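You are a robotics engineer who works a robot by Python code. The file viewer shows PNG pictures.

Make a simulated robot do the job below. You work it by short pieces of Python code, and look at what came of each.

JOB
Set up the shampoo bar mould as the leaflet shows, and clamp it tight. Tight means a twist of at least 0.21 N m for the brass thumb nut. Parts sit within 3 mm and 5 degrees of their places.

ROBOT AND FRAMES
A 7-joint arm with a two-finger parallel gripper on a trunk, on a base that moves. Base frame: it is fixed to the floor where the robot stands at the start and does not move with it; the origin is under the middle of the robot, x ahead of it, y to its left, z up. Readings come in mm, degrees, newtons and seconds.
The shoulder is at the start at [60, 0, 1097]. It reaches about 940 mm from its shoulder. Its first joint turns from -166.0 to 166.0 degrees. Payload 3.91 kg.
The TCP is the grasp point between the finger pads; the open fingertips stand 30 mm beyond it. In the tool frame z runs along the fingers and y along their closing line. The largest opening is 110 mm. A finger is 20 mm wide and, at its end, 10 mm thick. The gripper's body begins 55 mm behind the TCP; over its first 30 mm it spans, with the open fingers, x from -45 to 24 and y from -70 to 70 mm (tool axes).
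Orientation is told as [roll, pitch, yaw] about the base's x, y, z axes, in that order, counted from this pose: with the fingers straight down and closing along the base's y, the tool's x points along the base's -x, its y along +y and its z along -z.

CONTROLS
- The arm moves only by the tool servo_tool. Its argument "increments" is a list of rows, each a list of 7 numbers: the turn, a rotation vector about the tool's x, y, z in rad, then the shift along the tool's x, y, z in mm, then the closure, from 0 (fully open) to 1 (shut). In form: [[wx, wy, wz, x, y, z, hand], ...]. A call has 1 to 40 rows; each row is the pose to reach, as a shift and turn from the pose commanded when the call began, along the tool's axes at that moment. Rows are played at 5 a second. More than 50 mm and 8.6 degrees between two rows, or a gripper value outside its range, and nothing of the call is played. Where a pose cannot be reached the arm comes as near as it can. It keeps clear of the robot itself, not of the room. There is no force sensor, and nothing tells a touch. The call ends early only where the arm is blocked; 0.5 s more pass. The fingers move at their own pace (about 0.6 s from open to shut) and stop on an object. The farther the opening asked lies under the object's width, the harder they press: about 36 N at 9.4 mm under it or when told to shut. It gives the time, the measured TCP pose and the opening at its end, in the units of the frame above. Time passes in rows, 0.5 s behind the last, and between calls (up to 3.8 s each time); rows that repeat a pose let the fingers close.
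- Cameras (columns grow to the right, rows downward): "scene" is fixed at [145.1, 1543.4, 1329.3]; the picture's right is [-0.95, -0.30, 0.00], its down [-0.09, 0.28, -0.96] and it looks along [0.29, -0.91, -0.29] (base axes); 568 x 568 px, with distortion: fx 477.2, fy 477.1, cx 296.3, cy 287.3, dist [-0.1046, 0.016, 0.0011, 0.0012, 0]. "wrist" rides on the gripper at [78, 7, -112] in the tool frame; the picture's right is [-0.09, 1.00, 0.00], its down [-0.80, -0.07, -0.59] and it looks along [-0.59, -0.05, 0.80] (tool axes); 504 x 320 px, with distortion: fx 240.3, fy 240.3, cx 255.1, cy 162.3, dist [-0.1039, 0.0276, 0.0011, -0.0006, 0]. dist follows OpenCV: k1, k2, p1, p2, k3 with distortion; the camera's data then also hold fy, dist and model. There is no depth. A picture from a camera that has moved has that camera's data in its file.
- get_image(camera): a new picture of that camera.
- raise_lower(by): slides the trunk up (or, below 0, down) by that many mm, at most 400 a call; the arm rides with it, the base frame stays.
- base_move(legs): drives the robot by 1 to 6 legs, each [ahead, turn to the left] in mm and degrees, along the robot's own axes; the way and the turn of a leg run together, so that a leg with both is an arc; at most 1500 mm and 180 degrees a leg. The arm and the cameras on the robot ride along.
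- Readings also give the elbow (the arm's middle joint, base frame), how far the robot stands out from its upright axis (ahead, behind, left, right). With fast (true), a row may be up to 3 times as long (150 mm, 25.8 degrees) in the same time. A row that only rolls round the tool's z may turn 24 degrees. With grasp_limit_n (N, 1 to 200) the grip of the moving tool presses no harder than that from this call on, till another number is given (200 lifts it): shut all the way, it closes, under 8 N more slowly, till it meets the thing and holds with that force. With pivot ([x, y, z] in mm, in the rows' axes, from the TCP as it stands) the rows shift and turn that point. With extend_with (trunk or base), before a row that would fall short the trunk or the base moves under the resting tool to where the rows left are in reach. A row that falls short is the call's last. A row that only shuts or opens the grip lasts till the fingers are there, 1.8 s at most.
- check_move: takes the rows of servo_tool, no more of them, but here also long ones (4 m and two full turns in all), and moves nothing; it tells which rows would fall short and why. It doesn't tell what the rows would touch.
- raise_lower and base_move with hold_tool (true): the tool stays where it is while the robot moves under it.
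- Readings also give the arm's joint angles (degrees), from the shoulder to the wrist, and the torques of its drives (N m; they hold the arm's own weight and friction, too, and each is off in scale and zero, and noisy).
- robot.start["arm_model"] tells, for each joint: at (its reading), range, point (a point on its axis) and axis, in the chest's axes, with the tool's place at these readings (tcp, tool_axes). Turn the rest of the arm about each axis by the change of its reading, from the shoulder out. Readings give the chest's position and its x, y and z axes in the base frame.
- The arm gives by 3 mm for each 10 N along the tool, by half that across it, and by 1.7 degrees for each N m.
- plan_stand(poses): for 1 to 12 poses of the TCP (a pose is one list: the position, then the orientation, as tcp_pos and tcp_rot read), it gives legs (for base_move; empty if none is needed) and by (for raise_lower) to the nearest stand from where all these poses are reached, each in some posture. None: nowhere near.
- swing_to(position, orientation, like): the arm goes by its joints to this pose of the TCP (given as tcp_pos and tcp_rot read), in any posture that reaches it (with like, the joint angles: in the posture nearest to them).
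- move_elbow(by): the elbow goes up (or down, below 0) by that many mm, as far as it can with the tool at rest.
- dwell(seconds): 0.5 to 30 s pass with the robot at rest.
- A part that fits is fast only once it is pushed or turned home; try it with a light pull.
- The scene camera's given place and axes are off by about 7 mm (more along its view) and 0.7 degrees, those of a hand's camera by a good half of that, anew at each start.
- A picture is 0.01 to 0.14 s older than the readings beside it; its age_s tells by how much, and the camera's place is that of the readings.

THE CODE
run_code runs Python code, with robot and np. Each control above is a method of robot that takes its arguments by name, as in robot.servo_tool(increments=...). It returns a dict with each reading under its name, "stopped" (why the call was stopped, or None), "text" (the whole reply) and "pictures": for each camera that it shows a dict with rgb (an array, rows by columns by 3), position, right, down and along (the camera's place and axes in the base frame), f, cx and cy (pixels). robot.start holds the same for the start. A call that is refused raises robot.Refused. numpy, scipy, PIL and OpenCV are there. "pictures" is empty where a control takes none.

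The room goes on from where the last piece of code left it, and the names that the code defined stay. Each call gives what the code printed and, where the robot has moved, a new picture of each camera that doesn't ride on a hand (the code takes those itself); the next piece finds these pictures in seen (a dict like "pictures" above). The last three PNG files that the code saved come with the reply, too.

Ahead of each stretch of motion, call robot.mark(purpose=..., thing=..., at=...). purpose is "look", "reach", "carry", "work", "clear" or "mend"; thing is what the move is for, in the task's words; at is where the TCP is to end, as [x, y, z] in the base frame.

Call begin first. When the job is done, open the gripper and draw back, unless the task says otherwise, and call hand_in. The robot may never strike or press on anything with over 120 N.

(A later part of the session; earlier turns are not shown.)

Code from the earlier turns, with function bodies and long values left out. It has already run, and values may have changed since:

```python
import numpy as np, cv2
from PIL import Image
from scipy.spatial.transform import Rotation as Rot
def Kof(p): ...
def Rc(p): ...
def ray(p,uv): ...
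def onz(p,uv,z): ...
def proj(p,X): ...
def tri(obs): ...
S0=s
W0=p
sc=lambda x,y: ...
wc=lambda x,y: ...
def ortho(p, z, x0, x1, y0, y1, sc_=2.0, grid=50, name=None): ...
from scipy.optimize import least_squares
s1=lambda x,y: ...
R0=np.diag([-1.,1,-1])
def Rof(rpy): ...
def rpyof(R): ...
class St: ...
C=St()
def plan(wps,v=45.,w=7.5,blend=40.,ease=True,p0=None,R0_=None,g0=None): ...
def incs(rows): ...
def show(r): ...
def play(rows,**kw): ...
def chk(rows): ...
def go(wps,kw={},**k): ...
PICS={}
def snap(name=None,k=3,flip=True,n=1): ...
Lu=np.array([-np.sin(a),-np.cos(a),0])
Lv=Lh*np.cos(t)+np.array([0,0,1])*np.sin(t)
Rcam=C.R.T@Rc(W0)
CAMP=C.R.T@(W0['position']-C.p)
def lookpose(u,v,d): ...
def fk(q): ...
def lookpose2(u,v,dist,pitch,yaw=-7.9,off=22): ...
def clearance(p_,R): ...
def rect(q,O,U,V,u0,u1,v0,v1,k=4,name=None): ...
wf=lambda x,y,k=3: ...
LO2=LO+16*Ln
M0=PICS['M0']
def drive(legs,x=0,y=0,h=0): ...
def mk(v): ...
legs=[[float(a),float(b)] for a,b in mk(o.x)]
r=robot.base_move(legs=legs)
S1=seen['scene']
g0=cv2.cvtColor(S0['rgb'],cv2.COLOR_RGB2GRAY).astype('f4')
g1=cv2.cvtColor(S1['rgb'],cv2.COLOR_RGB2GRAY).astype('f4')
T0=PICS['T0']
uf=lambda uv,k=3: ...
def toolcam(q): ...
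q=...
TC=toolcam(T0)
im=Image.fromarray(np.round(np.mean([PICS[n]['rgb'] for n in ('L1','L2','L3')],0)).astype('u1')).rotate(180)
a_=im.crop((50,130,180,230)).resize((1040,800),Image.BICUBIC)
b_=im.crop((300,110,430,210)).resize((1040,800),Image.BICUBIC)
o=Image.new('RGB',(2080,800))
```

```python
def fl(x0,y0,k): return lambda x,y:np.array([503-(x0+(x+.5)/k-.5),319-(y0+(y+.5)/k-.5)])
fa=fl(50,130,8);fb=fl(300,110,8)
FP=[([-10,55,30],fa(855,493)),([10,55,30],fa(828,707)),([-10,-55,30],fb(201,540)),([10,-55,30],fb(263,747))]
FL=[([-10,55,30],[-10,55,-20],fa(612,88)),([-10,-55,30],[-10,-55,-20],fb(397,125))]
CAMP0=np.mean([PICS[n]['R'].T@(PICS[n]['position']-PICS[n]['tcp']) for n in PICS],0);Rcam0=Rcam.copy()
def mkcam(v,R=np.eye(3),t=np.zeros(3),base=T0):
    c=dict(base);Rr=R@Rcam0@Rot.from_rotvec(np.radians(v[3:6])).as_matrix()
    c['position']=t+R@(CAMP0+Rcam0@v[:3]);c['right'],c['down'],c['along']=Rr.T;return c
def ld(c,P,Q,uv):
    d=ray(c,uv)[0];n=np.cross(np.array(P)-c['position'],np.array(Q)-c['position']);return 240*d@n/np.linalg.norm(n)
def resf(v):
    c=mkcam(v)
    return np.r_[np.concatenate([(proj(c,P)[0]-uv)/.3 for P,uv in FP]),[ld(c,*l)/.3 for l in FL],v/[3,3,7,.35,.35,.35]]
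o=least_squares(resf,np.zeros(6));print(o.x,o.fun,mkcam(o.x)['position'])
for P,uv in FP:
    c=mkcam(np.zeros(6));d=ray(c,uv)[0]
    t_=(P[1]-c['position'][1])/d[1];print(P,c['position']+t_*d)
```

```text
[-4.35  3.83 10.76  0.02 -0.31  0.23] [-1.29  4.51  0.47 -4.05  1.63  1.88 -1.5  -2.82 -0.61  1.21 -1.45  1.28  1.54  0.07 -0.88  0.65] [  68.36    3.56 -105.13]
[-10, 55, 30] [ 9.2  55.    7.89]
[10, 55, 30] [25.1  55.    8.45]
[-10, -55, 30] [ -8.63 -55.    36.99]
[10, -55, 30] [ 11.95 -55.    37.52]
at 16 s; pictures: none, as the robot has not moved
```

```python
W0['tcp']=np.array(robot.start['tcp_pos']);W0['R']=Rof(robot.start['tcp_rot']);W0['w']=110;PICS['W0']=W0
def gray(q): return cv2.cvtColor(q['rgb'].astype('f4'),cv2.COLOR_RGB2GRAY)
# mask of the open gripper
mk_=np.zeros((960,1512),'u1')
cv2.fillPoly(mk_,[np.array([(0,0),(1512,0),(1512,20),(1375,215),(1320,330),(1270,385),(1240,385),(1120,545),(1085,555),(1040,620),(992,620),(965,535),(1030,388),(395,432),(482,570),(470,668),(410,668),(360,608),(320,603),(175,448),(150,445),(90,380),(30,290),(0,230)])],1)
GM=cv2.resize(mk_,(504,320),interpolation=cv2.INTER_NEAREST)[::-1,::-1]>0
def rectg(q,O,U,V,u0,u1,v0,v1,k):
    qq=dict(q);qq['rgb']=gray(q)*(~GM)*1.0;a=rect(qq,O,U,V,u0,u1,v0,v1,k)
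    qq['rgb']=(~GM).astype('f4');m=rect(qq,O,U,V,u0,u1,v0,v1,k)>.98
    return a.astype('f4'),m
RG={n:rectg(PICS[n],LO2,Lu,Lv,-20,430,0,320,2) for n in('L1','L2','L3','M0')}
def touv(n,c,r): return proj(PICS[n],LO2+(-20+c/2)*Lu+(320-r/2)*Lv)[0]
TR_=[]
for a_,b_ in(('L1','L2'),('L2','L3'),('L3','M0'),('L2','M0'),('L1','M0')):
    A,ma=RG[a_];B,mb=RG[b_];h=16;s_=14
    m=cv2.erode(ma.astype('u1'),np.ones((2*h+1,)*2))&cv2.erode(mb.astype('u1'),np.ones((2*h+13,)*2))
    f=cv2.goodFeaturesToTrack(cv2.GaussianBlur(A,(0,0),2),60,.02,14,mask=m,blockSize=11)
    k=0
    for c,r_ in ([] if f is None else f.reshape(-1,2).astype(int)):
        if min(c,r_)<h+s_ or c>A.shape[1]-h-s_-1 or r_>A.shape[0]-h-s_-1: continue
        M=cv2.matchTemplate(B[r_-h-s_:r_+h+s_+1,c-h-s_:c+h+s_+1],A[r_-h:r_+h+1,c-h:c+h+1],cv2.TM_CCOEFF_NORMED)
        i,j=np.unravel_index(M.argmax(),M.shape)
        if M.max()<.88 or min(i,j)<1 or max(i,j)>2*s_-1: continue
        dj=.5*(M[i,j-1]-M[i,j+1])/(M[i,j-1]-2*M[i,j]+M[i,j+1]);di=.5*(M[i-1,j]-M[i+1,j])/(M[i-1,j]-2*M[i,j]+M[i+1,j])
        TR_.append([(a_,touv(a_,c,r_)),(b_,touv(b_,c+j-s_+dj,r_+i-s_+di))]);k+=1
    print(a_,b_,k)
MAN=[[('M0',wf(989,812)),('W0',wc(957,378))],[('M0',wf(435,795)),('W0',wc(1304,393))],[('M0',wf(933,435)),('L3',wf(404,858))],[('M0',wf(947,722)),('W0',wc(1037,465))],[('M0',wf(462,709)),('W0',wc(1311,471))],[('M0',wf(1340,463)),('L3',wf(1331,783))],[('M0',wf(528,428)),('T0',wf(1252,850))],[('M0',wf(622,473)),('T0',wf(1447,928))]]
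def toolpose(q):
    # mean of the two noisy readings (tcp and camera)
    R2=Rc(q)@Rcam0.T;R=Rot.from_matrix([q['R'],R2]).mean().as_matrix()
    return R,(q['tcp']+q['position']-R@CAMP0)/2
def BA(tracks,sig,names,fing=False):
    TP={n:toolpose(PICS[n]) for n in names}
    N=[[ (n,ray(toolcam0,uv)[0]) for n,uv in t] for t in tracks]
    def res(v):
        cams={}
        for i,n in enumerate(names):
            e=v[6+6*i:12+6*i];R,t=TP[n]
            c=mkcam(v,Rot.from_rotvec(np.radians(e[3:])).as_matrix()@R,t+e[:3]);cams[n]=(c['position'],Rc(c))
        out=[]
        for t,sg in zip(N,sig):
            ds=[cams[n][1]@d for n,d in t];A=sum(np.eye(3)-np.outer(d,d) for d in ds);b=sum((np.eye(3)-np.outer(d,d))@cams[n][0] for d,(n,_) in zip(ds,t))
            X=np.linalg.solve(A,b)
            for d,(n,_) in zip(ds,t):
                e=X-cams[n][0];out+=list(np.cross(d,e/np.linalg.norm(e))*260/sg)
        out+=list(v[6:]/np.tile([.6,.6,.6,.07,.07,.07],len(names)))
        out+=list(resf(v[:6])) if fing else list(v[:6]/[4,4,8,.4,.4,.4])
        return np.array(out)
    o=least_squares(res,np.zeros(6+6*len(names)),loss='soft_l1',f_scale=2)
    cov=np.linalg.inv(o.jac.T@o.jac);print(o.x[:6],np.sqrt(np.diag(cov))[:6],'cam',mkcam(o.x)['position'],'cost',o.cost);print(o.x[6:].reshape(-1,6))
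    return o
toolcam0=dict(T0);toolcam0.update(position=np.zeros(3),right=np.array([1.,0,0]),down=np.array([0,1.,0]),along=np.array([0,0,1.]))
nm=['W0','L1','L2','L3','M0','T0']
o=BA(TR_+MAN,[.25]*len(TR_)+[.5]*len(MAN),nm)
o=BA(TR_+MAN,[.25]*len(TR_)+[.5]*len(MAN),nm,True)
```

```text
L1 L2 24
L2 L3 27
L3 M0 5
L2 M0 2
L1 M0 3
[-1.06  3.5   4.32 -0.32 -0.12  0.23] [3.92 2.29 3.04 0.24 0.21 0.15] cam [  72.16    7.19 -110.11] cost 16.642662536115942
[[ 0.27 -0.19  0.09 -0.01 -0.02 -0.02]
 [-0.03 -0.71  0.01 -0.04  0.01 -0.03]
 [-0.33  0.07  0.26  0.02 -0.   -0.  ]
 [ 0.27  0.43 -0.18 -0.01  0.    0.06]
 [-0.02  0.18 -0.09  0.01 -0.   -0.01]
 [-0.16  0.14 -0.09  0.01  0.01 -0.01]]
[-4.43  2.79 10.75 -0.41 -0.27  0.14] [0.41 0.44 0.3  0.16 0.14 0.09] cam [  69.21    3.55 -104.52] cost 42.057237052754566
[[ 0.35 -0.23  0.16 -0.01 -0.03 -0.02]
 [-0.13 -0.44  0.05 -0.03  0.01 -0.03]
 [-0.41  0.28  0.17  0.03  0.    0.  ]
 [-0.1   0.14 -0.93 -0.02  0.02  0.06]
 [ 0.32  0.21  0.39 -0.   -0.05 -0.01]
 [-0.02  0.02 -0.01  0.    0.    0.  ]]
at 16 s; pictures: none, as the robot has not moved
```

```python
VC=o.x[:6].copy()
def cam(q):
    if isinstance(q,str): q=PICS[q]
    R,t=toolpose(q);return mkcam(VC,R,t,q)
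G=lambda w:1-w/110.
from scipy.ndimage import map_coordinates,gaussian_filter1d
def edgepts(c,P,Q,rng=2.5,pol=0,ch=None,n=None,trim=.12,inside=None,thr=2.):
    """subpixel edge points near the image of PQ. pol=+1: brighter (in ch) toward 'inside'."""
    P=np.array(P,float);Q=np.array(Q,float)
    img=c['rgb'].astype('f4')@(np.array([.3,.59,.11]) if ch is None else np.array(ch,float))
    L=np.linalg.norm(np.diff(proj(c,[P,Q]),axis=0));n=n or max(3,int(L*(1-2*trim)/2))
    ts=np.linspace(trim,1-trim,n);X=P+ts[:,None]*(Q-P);u=proj(c,X);u2=proj(c,X+(Q-P)*1e-3);out=[]
    for a,b,x in zip(u,u2,X):
        if not(3<a[0]<500 and 3<a[1]<316): continue
        if c.get('mask') is not None and c['mask'][int(a[1]),int(a[0])]: continue
        d=(b-a)/np.linalg.norm(b-a);nn=np.array([-d[1],d[0]])
        if inside is not None and (proj(c,x+(np.array(inside)-x)*.01)[0]-a)@nn<0: nn=-nn
        ss=np.arange(-rng-1,rng+1.01,.1);pts=a+ss[:,None]*nn
        pr=np.mean([map_coordinates(img,[pts[:,1]+k*d[1],pts[:,0]+k*d[0]],order=3,prefilter=False,mode='nearest') for k in(-.7,0,.7)],0)
        g=np.gradient(pr,.1);g=np.abs(g) if pol==0 else g*pol
        i=10+np.argmax(g[10:-10])
        if g[i]<thr or i<=10 or i>=len(g)-11: continue
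        out.append(a+(ss[i]+.05*(g[i-1]-g[i+1])/(g[i-1]-2*g[i]+g[i+1]+1e-9))*nn)
    return np.array(out).reshape(-1,2)
def lres(c,P,Q,d):
    n=np.cross(np.array(P)-c['position'],np.array(Q)-c['position']);return 255*(d@n)/np.linalg.norm(n)
def Rz(a): return Rot.from_euler('z',a,degrees=True).as_matrix()
def sq(x,y,z,a,s_):
    return np.array([x,y,z])+np.array([[1,1,0],[-1,1,0],[-1,-1,0],[1,-1,0]])*s_/2@Rz(a).T
def fittile(cs,v0,free=(0,1,3,4),rng=3,ch=None,verb=True):
    v=np.array(v0,float);free=list(free)
    for it,rg in enumerate((rng,2,1.5)):
        K=sq(*v);E=[]
        for c in cs:
            for i in range(4):
                u=edgepts(c,K[i],K[(i+1)%4],rg,1,ch,inside=v[:3])
                if len(u): E.append((c,i,ray(c,u)))
        def res(f):
            w=v.copy();w[free]=f;K=sq(*w)
            return np.concatenate([lres(c,K[i],K[(i+1)%4],d) for c,i,d in E])
        o=least_squares(res,v[free],loss='soft_l1',f_scale=.3);v[free]=o.x
    if verb: print('tile',v,'rms',np.sqrt(np.mean(o.fun**2)).round(2),len(o.fun))
    return v
c=cam('T0')
TILES={}
for n,uv,a_ in(('G1',(918,709),10),('P1',(792,859),-8),('Y1',(636,871),-6),('G2',(138,883),34),('Y2',(202,701),44),('P2',(80,668),-2)):
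    X=onz(c,wf(*uv),774)[0];TILES[n]=fittile([c],[X[0],X[1],774,a_,50])
tgt=TILES['G1']
robot.mark(purpose='reach',thing='green pattern tile',at=[tgt[0],tgt[1],800])
go([([tgt[0],tgt[1],870],Rof([0,0,tgt[3]]),G(72))])
q=snap('g1a',n=3)
```

```text
tile [916.91 224.26 774.    10.26  49.74] rms 0.08 52
tile [866.84 297.69 774.    -8.49  49.84] rms 0.05 61
tile [875.43 361.76 774.    -6.49  49.87] rms 0.11 61
tile [909.01 572.75 774.    33.58  49.75] rms 0.04 53
tile [988.3  561.52 774.    45.26  50.27] rms 0.07 48
tile [1017.38  630.34  774.     -2.22   49.73] rms 0.06 47
t 17.3 tcp [916.6, 224.4, 869.5] [0.2, 0.1, 10.4] w 72.1 | err [-0.31  0.14 -0.5 ] [0.18 0.13 0.14] stopped None
  q [9.0, 50.5, 0.5, 87.4, -0.4, 42.2, -26.0] tq [0.89, -21.73, 0.73, -6.93, -0.15, 0.09, -0.01] chest [297.9, 389.5, 1097.1]
at 17 s; pictures: scene, g1a.png
```

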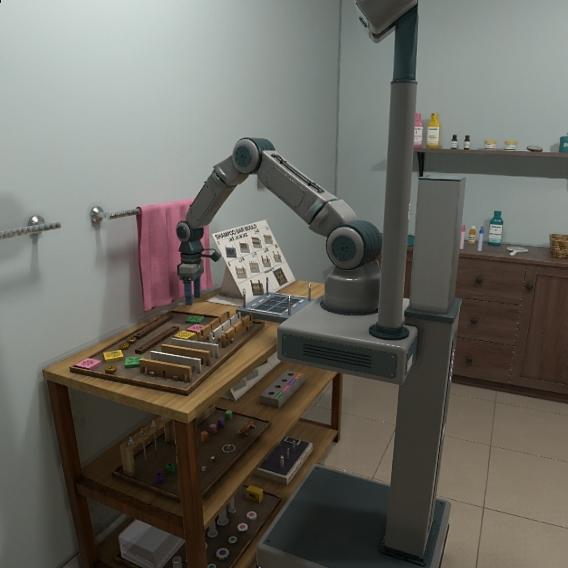

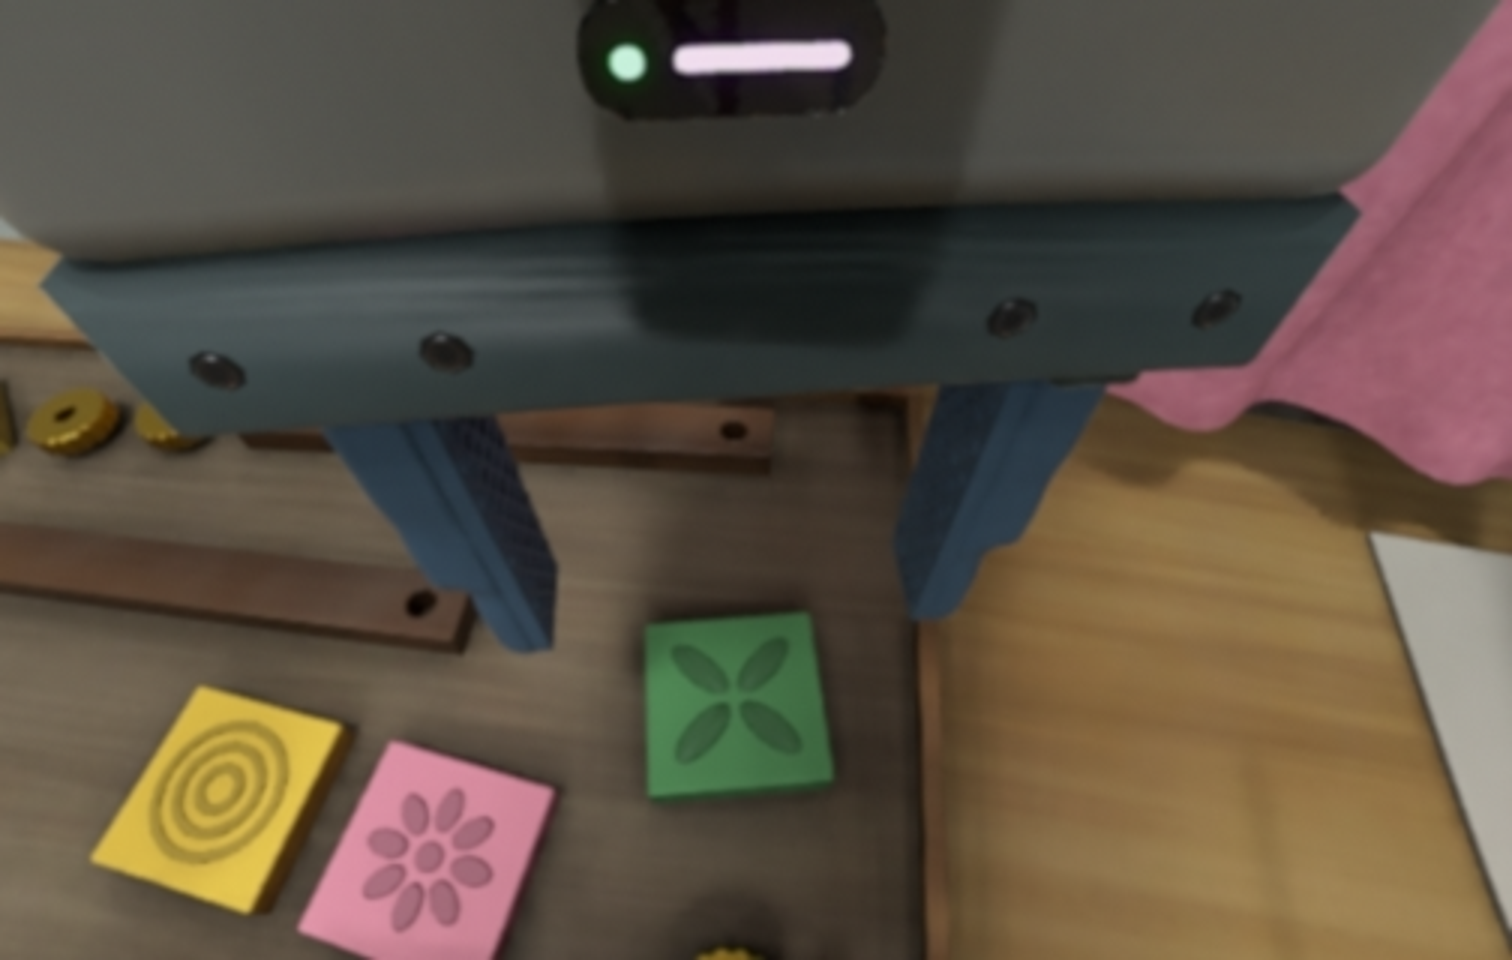

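```python
c=cam('g1a')
for n in('G1','P1','Y1'):
    fittile([c],TILES[n],rng=4)
    TILES[n]=fittile([cam('T0'),c],TILES[n],free=(0,1,2,3,4),rng=4)
def crop(q,x0,y0,x1,y1,k=8,name='c.png',lines=(),c=None,gam=1,pts=()):
    """coordinates in the flipped 3x picture"""
    if isinstance(q,str): q=PICS[q]
    x0,y0,x1,y1=[int(round(a/3)) for a in(x0,y0,x1,y1)]
    im=np.array(Image.fromarray(q['rgb']).rotate(180).crop((x0,y0,x1,y1)).resize(((x1-x0)*k,(y1-y0)*k),Image.BICUBIC))
    im=(255*(im/255.)**gam).astype('u1');c=c or cam(q)
    f=lambda X:((np.array([503,319])-proj(c,X)-[x0,y0]+.5)*k-.5)
    for P,Q in lines:
        u=f(np.linspace(P,Q,12));cv2.polylines(im,[np.round(u*8).astype('i4')],False,(255,0,0),1,cv2.LINE_AA,3)
    for P in pts:
        u=f(P)[0];cv2.drawMarker(im,tuple(int(round(a)) for a in u),(255,0,0),0,9,1)
    if name: Image.fromarray(im).save(name)
    return im
def loop(K): return [(K[i],K[(i+1)%len(K)]) for i in range(len(K))]
q=PICS['g1a'];R,t=toolpose(q)
L=[]
for n in('G1','P1','Y1'): L+=loop(sq(*TILES[n]))
crop('g1a',60,520,1000,960,5,'c.png',L,gam=.7,pts=[t+R@[x,y,30] for x in(-10,10) for y in(-36.05,36.05)]+[p_-[0,0,8] for n in('G1','P1','Y1') for p_ in sq(*TILES[n])]);
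```

```text
tile [917.1  224.78 774.    10.16  49.63] rms 0.1 85
tile [916.62 224.71 775.36  10.17  49.33] rms 0.11 137
tile [866.68 298.41 774.    -8.88  49.83] rms 0.08 77
tile [866.58 297.82 775.4   -8.76  49.51] rms 0.09 138
tile [875.37 362.75 774.    -6.68  49.91] rms 0.11 91
tile [875.18 361.61 775.55  -6.62  49.56] rms 0.11 152
at 17 s; pictures: c.png
```

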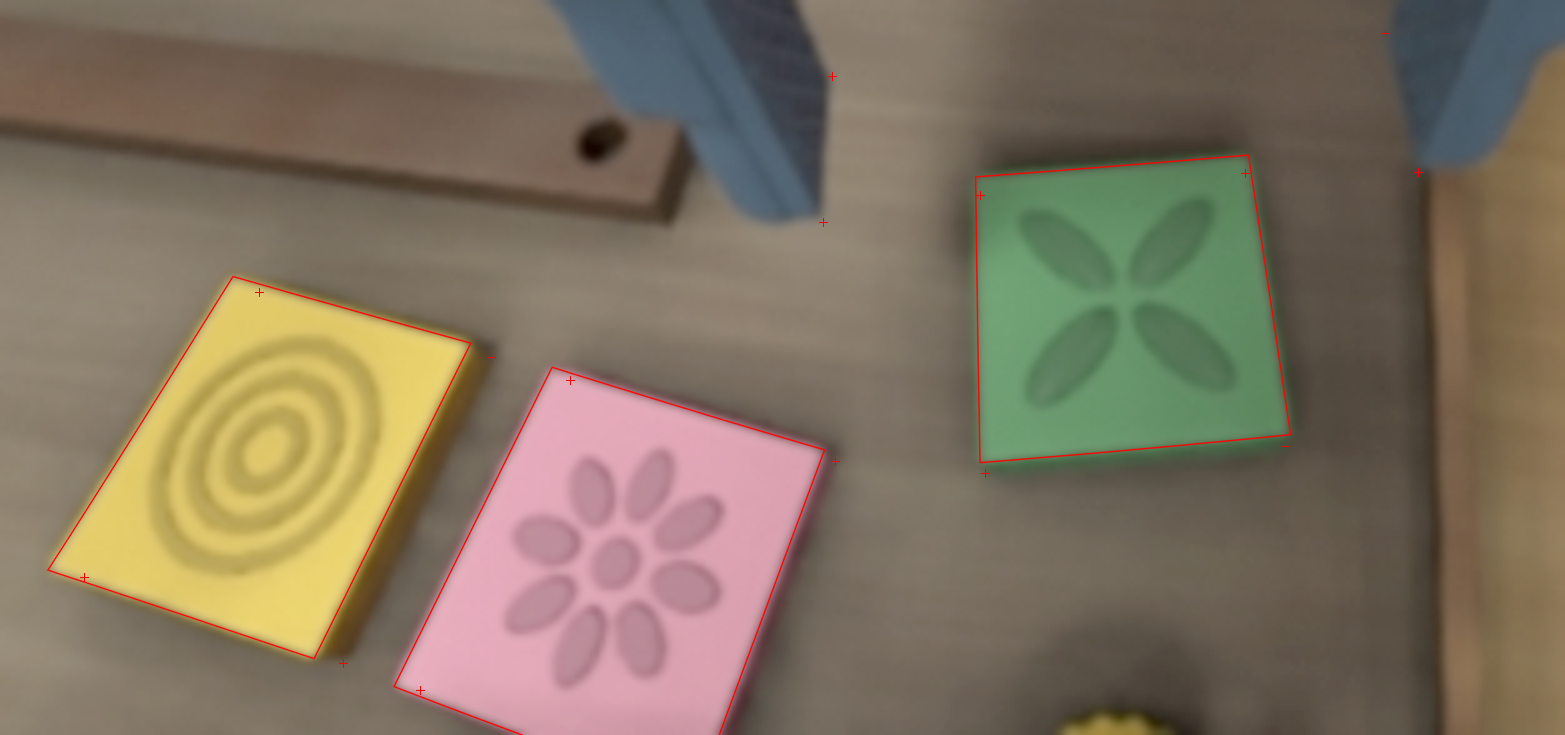

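```python
def Mp(v,a,b,z=0): return np.array([v[0],v[1],v[2]])+Rz(v[3])@np.array([a,b,z])
CELLS={'B1':(.5,1),'B2':(.5,0),'B3':(.5,-1),'F1':(-.5,1),'F2':(-.5,0),'F3':(-.5,-1)}
def mould_edges(v,cells=CELLS,plate=True):
    # v: x,y,z,yaw,pitch,seat,halfx,halfy
    E=[]
    for n in cells:
        i,j=CELLS[n];ctr=Mp(v,i*v[4],j*v[4]);K=sq(*ctr,v[3],v[5])
        E+=[(K[k],K[(k+1)%4],-1,ctr,None) for k in range(4)]
    if plate:
        K=[Mp(v,a*v[6],b*v[7]) for a,b in((1,1),(-1,1),(-1,-1),(1,-1))]
        E+=[(K[k],K[(k+1)%4],1,v[:3],None if k!=3 else (-1,0,1)) for k in range(4)]
    return E
def fitmodel(cs,edges,v0,free,rngs=(3,2,1.5),verb=True,prior=None,thr=2.):
    v=np.array(v0,float);free=list(free)
    for rg in rngs:
        Ed=edges(v);E=[]
        for ci,c in enumerate(cs):
            for i,(P,Q,pol,ins,ch) in enumerate(Ed):
                u=edgepts(c,P,Q,rg,pol,ch,inside=ins,thr=thr)
                if len(u): E.append((c,i,ray(c,u),ci))
        def res(f):
            w=v.copy();w[free]=f;Ed=edges(w)
            r_=[lres(c,Ed[i][0],Ed[i][1],d) for c,i,d,_ in E]
            if prior is not None: r_.append(np.array(prior(w)))
            return np.concatenate(r_)
        o=least_squares(res,v[free],loss='cauchy',f_scale=.3);v[free]=o.x
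    if verb:
        print('fit',v,'mad',np.median(np.abs(o.fun)).round(2),len(o.fun))
        if verb>1:
            Ed=edges(v);print([(ci,i,len(d),float(np.median(lres(c,Ed[i][0],Ed[i][1],d)).round(2))) for c,i,d,ci in E])
    return v
def camm(n):
    c=cam(n);c['mask']=GM;return c
cM=camm('M0');X=onz(cM,[wf(716,590)],783)[0]
MV=fitmodel([cM],mould_edges,[X[0],X[1],783,-6.7,57,50,105,120],(0,1,3,4,5,6,7),rngs=(4,3,2,1.5),verb=2)
MV=fitmodel([cM,camm('W0'),camm('T0'),camm('L3')],mould_edges,MV,range(8),rngs=(4,3,2,1.5),verb=2)
crop('M0',400,380,1020,850,7,'c.png',[e[:2] for e in mould_edges(MV)],gam=.7);
def griprows(w,n=3): return [(C.p,C.R,G(w))]*n
def pick(pos,R,wopen,wshut,vz=25,**kw):
    rows=plan([(pos,R,G(wopen),vz)])
    rows+=[rows[-1]]+[(rows[-1][0],rows[-1][1],G(wshut))]*2
    return play(rows,**kw)
t_=TILES['G1']
robot.mark(purpose='reach',thing='green pattern tile',at=[t_[0],t_[1],800.3])
pick([t_[0],t_[1],800.3],Rof([0,0,t_[3]]),62,39)
q=snap('g1b',n=3)
```

```text
fit [700.39  -0.34 783.    -6.97  56.58  49.96 104.21 119.45] mad 0.11 467
[(0, 0, 10, 0.19), (0, 1, 12, 0.04), (0, 2, 10, 0.09), (0, 3, 11, 0.08), (0, 4, 10, 0.03), (0, 5, 12, 0.06), (0, 6, 10, -0.11), (0, 7, 11, -0.12), (0, 8, 10, -0.01), (0, 9, 12, 0.06), (0, 10, 10, -0.13), (0, 11, 11, 0.09), (0, 12, 12, 0.11), (0, 13, 13, 0.01), (0, 14, 12, 0.05), (0, 15, 12, 0.13), (0, 16, 12, -0.1), (0, 17, 13, -0.01), (0, 18, 12, -0.09), (0, 19, 12, 0.14), (0, 20, 12, -0.15), (0, 21, 13, -0.1), (0, 22, 12, -0.07), (0, 23, 12, 0.05), (0, 24, 23, -0.04), (0, 25, 70, 0.01), (0, 26, 48, 0.03), (0, 27, 50, -0.04)]
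fit [702.05  -0.37 780.28  -6.88  57.08  50.39 105.58 120.51] mad 0.15 675
[(0, 0, 10, 0.13), (0, 1, 12, 0.15), (0, 2, 10, 0.15), (0, 3, 11, -0.02), (0, 4, 10, -0.02), (0, 5, 12, 0.22), (0, 6, 10, -0.06), (0, 7, 11, -0.26), (0, 8, 10, -0.04), (0, 9, 12, 0.27), (0, 10, 10, -0.08), (0, 11, 11, -0.1), (0, 12, 12, 0.12), (0, 13, 13, 0.12), (0, 14, 12, 0.06), (0, 15, 12, 0.04), (0, 16, 12, -0.09), (0, 17, 13, 0.15), (0, 18, 12, -0.1), (0, 19, 12, -0.01), (0, 20, 12, -0.11), (0, 21, 13, 0.1), (0, 22, 12, -0.1), (0, 23, 12, -0.15), (0, 24, 23, -0.1), (0, 25, 70, -0.18), (0, 26, 48, -0.0), (0, 27, 50, -0.4), (1, 5, 6, -0.33), (1, 6, 2, -0.2), (1, 8, 2, 0.09), (1, 9, 8, -0.38), (1, 10, 3, -0.03), (1, 18, 6, -0.18), (1, 19, 5, 0.09), (1, 20, 7, 0.12), (1, 21, 6, -0.5), (1, 22, 7, -0.12), (1, 23, 8, -0.02), (1, 24, 1, -0.09), (1, 25, 12, -0.18), (1, 26, 20, 0.1), (2, 24, 20, 0.0), (2, 27, 32, -0.01), (3, 27, 63, 0.64)]
t 19.3 tcp [917.9, 225.1, 799.7] [0.2, 0.2, 10.0] w 48.2 | err [ 1.28  0.39 -0.6 ] [ 0.16  0.23 -0.17] stopped None
  q [9.0, 58.3, 0.4, 85.4, -0.4, 36.6, -25.6] tq [0.83, -23.12, 0.04, -6.4, -0.07, 0.07, -0.06] chest [297.9, 389.6, 1097.0]
at 19 s; pictures: scene, c.png, g1b.png
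```

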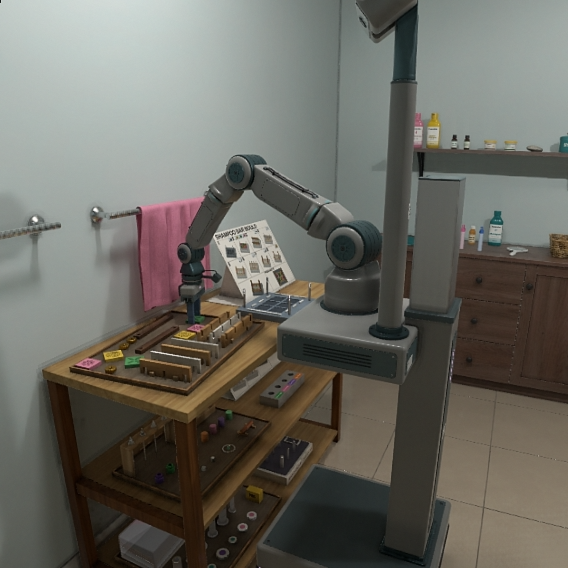

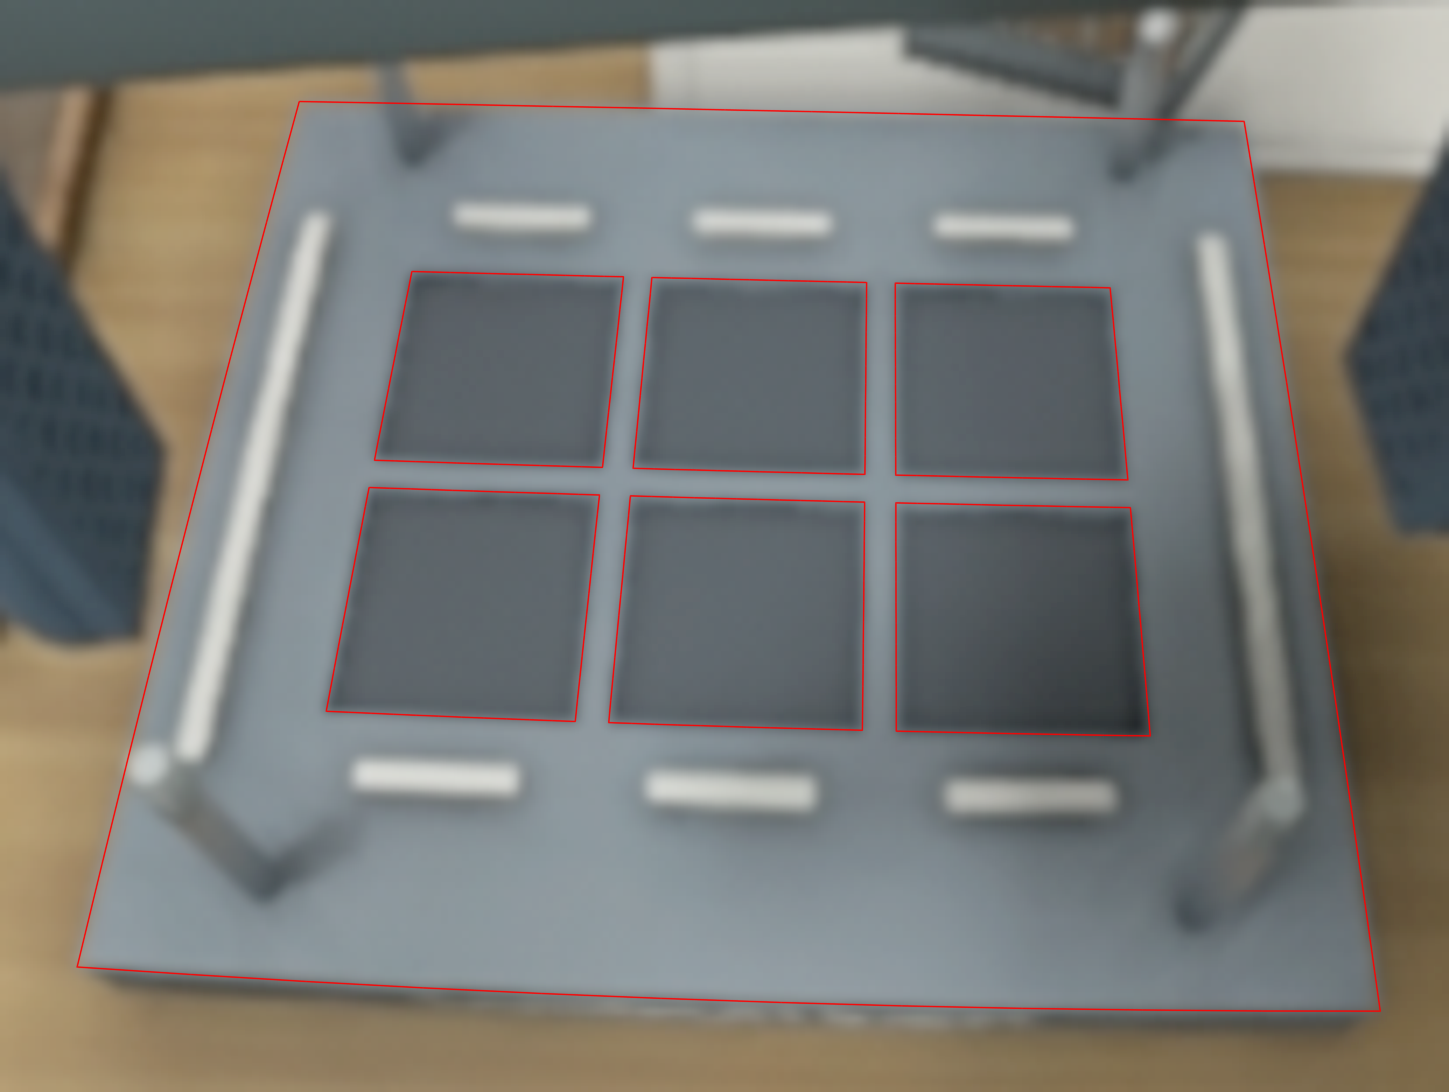

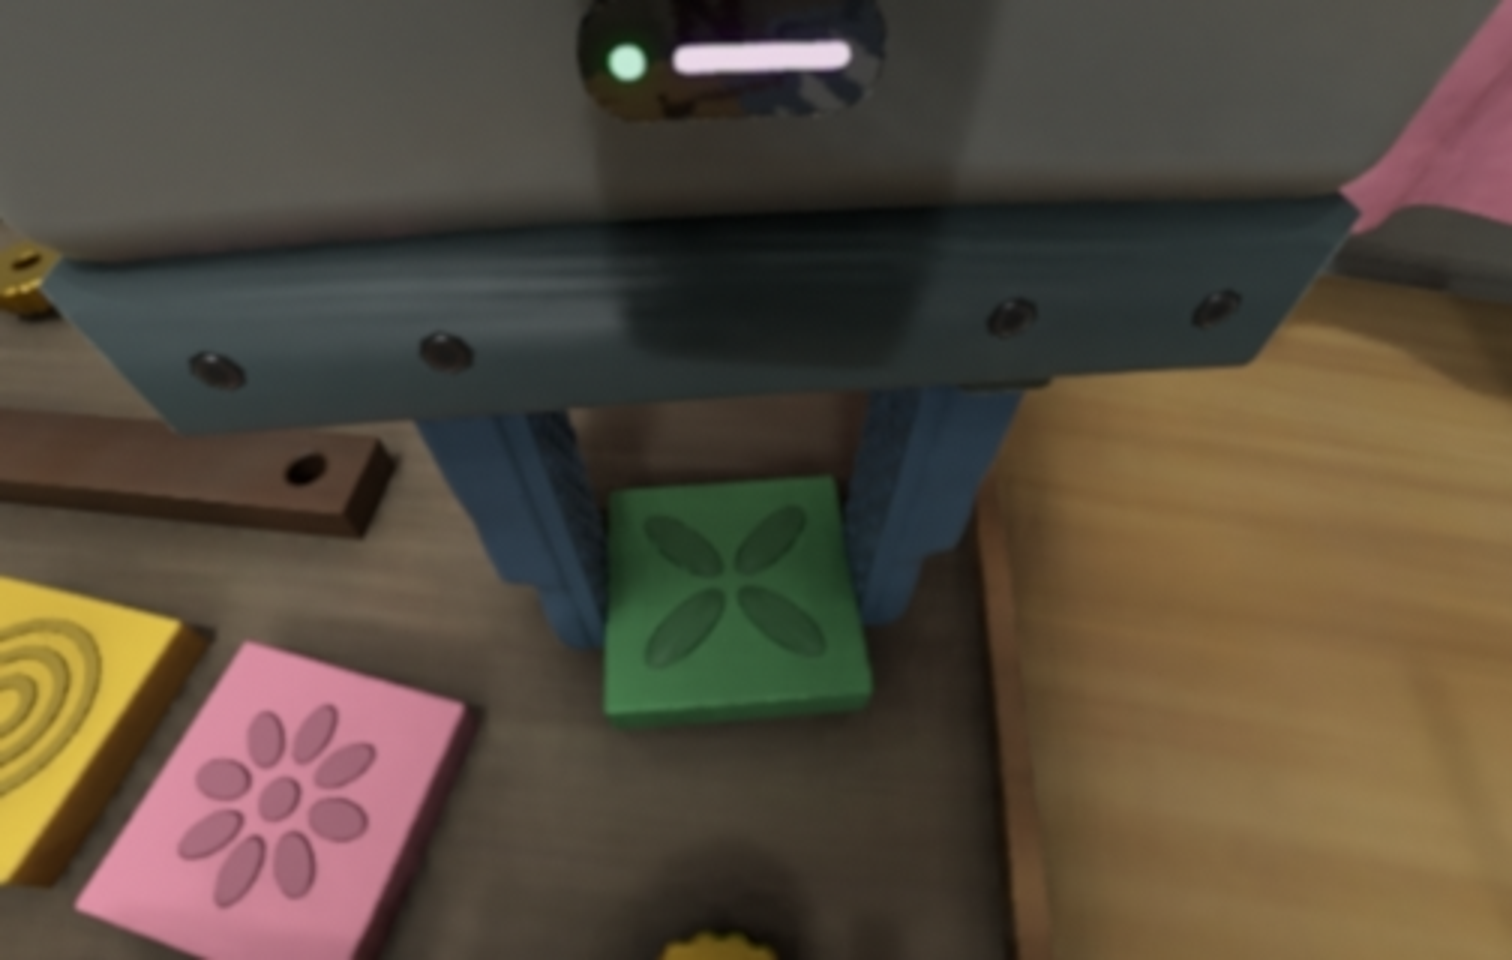

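```python
def handcam(n):
    # camera in a frame fixed to the tool with z up: x ahead (=-tool x), y left, origin TCP
    q=PICS[n] if isinstance(n,str) else n
    return mkcam(VC,R0,np.zeros(3),q)
def tile_edges(v,ch=None,sides=range(4)):
    K=sq(*v[:5]);return [(K[k],K[(k+1)%4],1,v[:3],ch) for k in sides]
GREEN=(-1,1.5,-.3)
h=fitmodel([handcam('g1b')],lambda v:tile_edges(v),[0,0,-25,0,49.5],(0,1,2,3),verb=2)
print(fittile([cam('g1b')],TILES['P1'],free=(0,1,2,3)))
ctr=Mp(MV,.5*MV[4],0);print(ctr)
Rm=Rof([0,0,MV[3]])
robot.mark(purpose='carry',thing='green pattern tile',at=[ctr[0],ctr[1],815])
go([(C.p+[-8,-8,95],None,None),([810,110,912],Rof([0,0,0]),None),([ctr[0],ctr[1]+5,905],Rm,None),([ctr[0],ctr[1],862],Rm,None,30)])
q=snap('g1c',n=3)
```

```text
fit [ -0.77  -0.08 -24.01  -0.42  49.5 ] mad 0.17 113
[(0, 0, 28, -0.21), (0, 1, 34, 0.1), (0, 2, 23, -0.8), (0, 3, 28, 0.13)]
tile [866.5  298.96 775.22  -8.93  49.51] rms 0.13 121
[866.5  298.96 775.22  -8.93  49.51]
[730.39  -3.79 780.28]
t 22.2 tcp [728.8, -1.5, 860.9] [0.1, 0.1, -6.7] w 48.2 | err [-1.59  2.29 -1.1 ] [0.11 0.09 0.18] stopped None
  q [37.4, 46.6, -2.2, 98.2, 2.7, 35.4, -41.5] tq [0.45, -20.6, -0.23, -6.95, -0.03, 0.04, -0.04] chest [297.9, 389.4, 1097.1]
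at 22 s; pictures: scene, g1c.png
```

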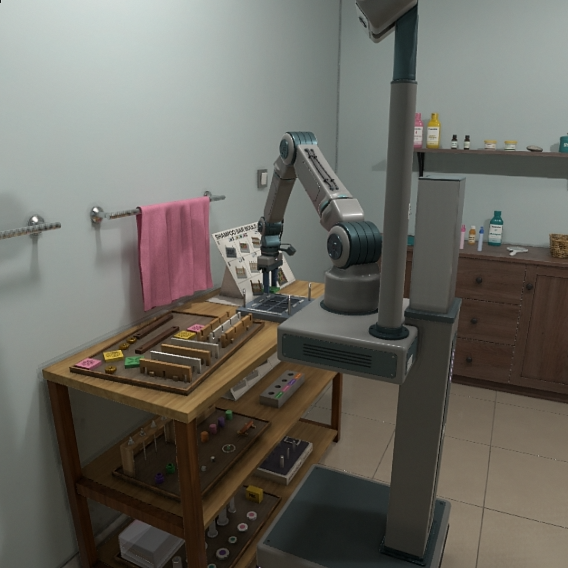

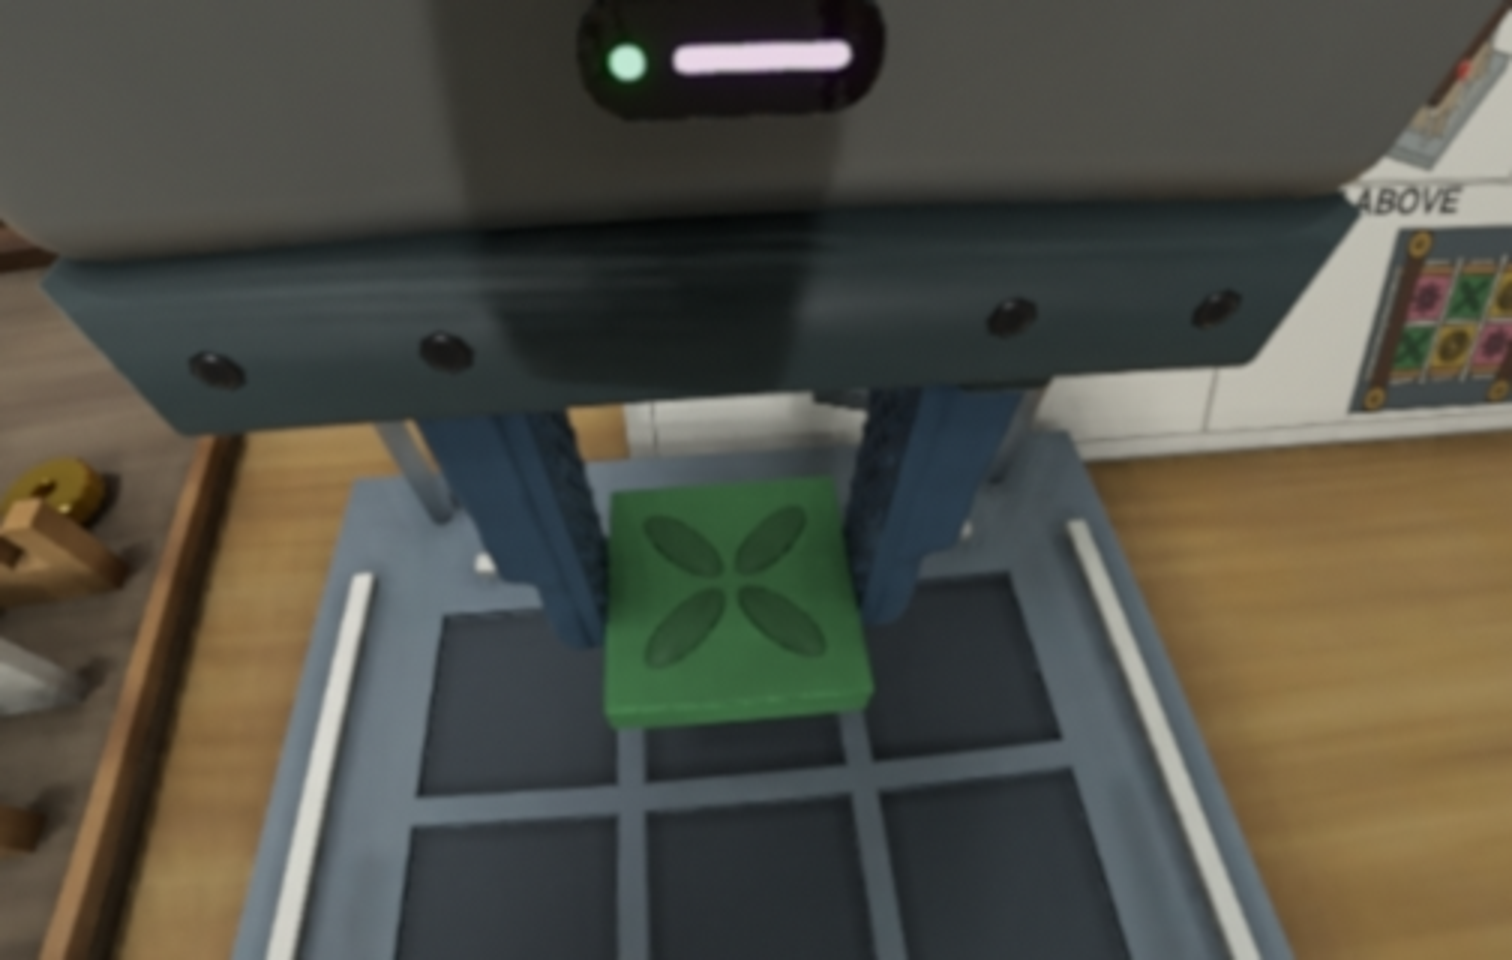

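```python
def polymask(polys):
    m=np.zeros((960,1512),'u1')
    for p_ in polys: cv2.fillPoly(m,[np.array(p_,'i4')],1)
    return cv2.resize(m,(504,320),interpolation=cv2.INTER_NEAREST)[::-1,::-1]>0
BODY=[(0,0),(1512,0),(1512,20),(1375,215),(1320,330),(1270,385),(1060,395),(395,432),(175,448),(30,290),(0,230)]
TMASK=polymask([BODY,[(400,420),(1040,380),(970,560),(935,570),(915,635),(885,640),(885,718),(600,740),(590,662),(555,655),(525,598),(490,592)]])
c=cam('g1c');c['mask']=TMASK
print(PICS['g1c']['tcp'],toolpose(PICS['g1c'])[1])
v1=fitmodel([c],mould_edges,MV,(0,1,3,4,5,6,7),rngs=(4,3,2,1.5),verb=2)
v1=fitmodel([c],mould_edges,MV,(0,1,2,3),rngs=(4,3,2,1.5))
v2=fitmodel([c,camm('M0')],mould_edges,v1,range(8),rngs=(4,3,2,1.5),verb=2)
h=fitmodel([handcam('g1c')],lambda v:tile_edges(v,GREEN,(0,2,3)),[0,0,-25,0,49.5],(0,1,2,3),verb=2)
crop('g1c',220,450,760,960,8,'c.png',gam=.6);
crop('g1c',560,450,1100,900,8,'c2.png',loop(sq(*h))+loop(sq(*h)-[0,0,9]),c=handcam('g1c'),gam=.6);
```

```text
[728.8  -1.5 860.9] [728.86  -2.3  860.73]
fit [701.09  -0.07 780.28  -6.93  56.91  50.29 -29.88 119.66] mad 0.08 356
[(0, 0, 23, 0.1), (0, 1, 25, 0.08), (0, 2, 4, -0.03), (0, 3, 11, 0.12), (0, 4, 4, -0.14), (0, 5, 25, -0.04), (0, 6, 3, -0.02), (0, 8, 3, 0.07), (0, 9, 24, -0.07), (0, 10, 22, 0.05), (0, 11, 9, -0.12), (0, 12, 17, 0.04), (0, 14, 19, 0.04), (0, 15, 26, 0.01), (0, 16, 19, -0.2), (0, 18, 22, 0.04), (0, 19, 26, -0.14), (0, 20, 22, 0.1), (0, 22, 27, -0.05), (0, 23, 24, -0.05), (0, 26, 1, -0.0)]
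fit [701.3   -0.1  779.33  -6.93  57.08  50.39 105.58 120.51] mad 0.13 540
fit [700.84  -0.   781.69  -6.94  56.5   49.95 104.49 118.91] mad 0.14 1006
[(0, 0, 23, 0.04), (0, 1, 25, 0.15), (0, 2, 4, -0.02), (0, 3, 11, 0.01), (0, 4, 4, -0.16), (0, 5, 25, 0.02), (0, 6, 3, -0.05), (0, 8, 3, 0.08), (0, 9, 24, -0.02), (0, 10, 22, 0.01), (0, 11, 9, -0.21), (0, 12, 17, -0.02), (0, 14, 19, 0.06), (0, 15, 26, -0.08), (0, 16, 19, -0.23), (0, 18, 22, 0.02), (0, 19, 26, -0.22), (0, 20, 22, 0.1), (0, 22, 27, -0.09), (0, 23, 24, -0.12), (0, 24, 88, 0.03), (0, 26, 96, -0.14), (1, 0, 10, 0.25), (1, 1, 12, -0.16), (1, 2, 10, 0.18), (1, 3, 11, 0.37), (1, 4, 10, -0.12), (1, 5, 12, -0.14), (1, 6, 10, 0.18), (1, 7, 11, 0.16), (1, 8, 10, -0.37), (1, 9, 12, -0.13), (1, 10, 10, 0.36), (1, 11, 11, 0.38), (1, 12, 12, 0.19), (1, 13, 13, -0.01), (1, 14, 12, 0.12), (1, 15, 12, 0.28), (1, 16, 12, -0.24), (1, 17, 13, 0.0), (1, 18, 12, 0.21), (1, 19, 12, 0.27), (1, 20, 12, -0.52), (1, 21, 13, -0.09), (1, 22, 12, 0.44), (1, 23, 12, 0.17), (1, 24, 24, 0.39), (1, 25, 70, -0.09), (1, 26, 48, 0.89), (1, 27, 49, 0.16)]
fit [  0.28  -0.01 -25.58  -0.29  49.5 ] mad 0.21 81
[(0, 0, 26, -0.04), (0, 1, 27, -0.01), (0, 2, 28, -0.0)]
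at 22 s; pictures: c.png, c2.png
```

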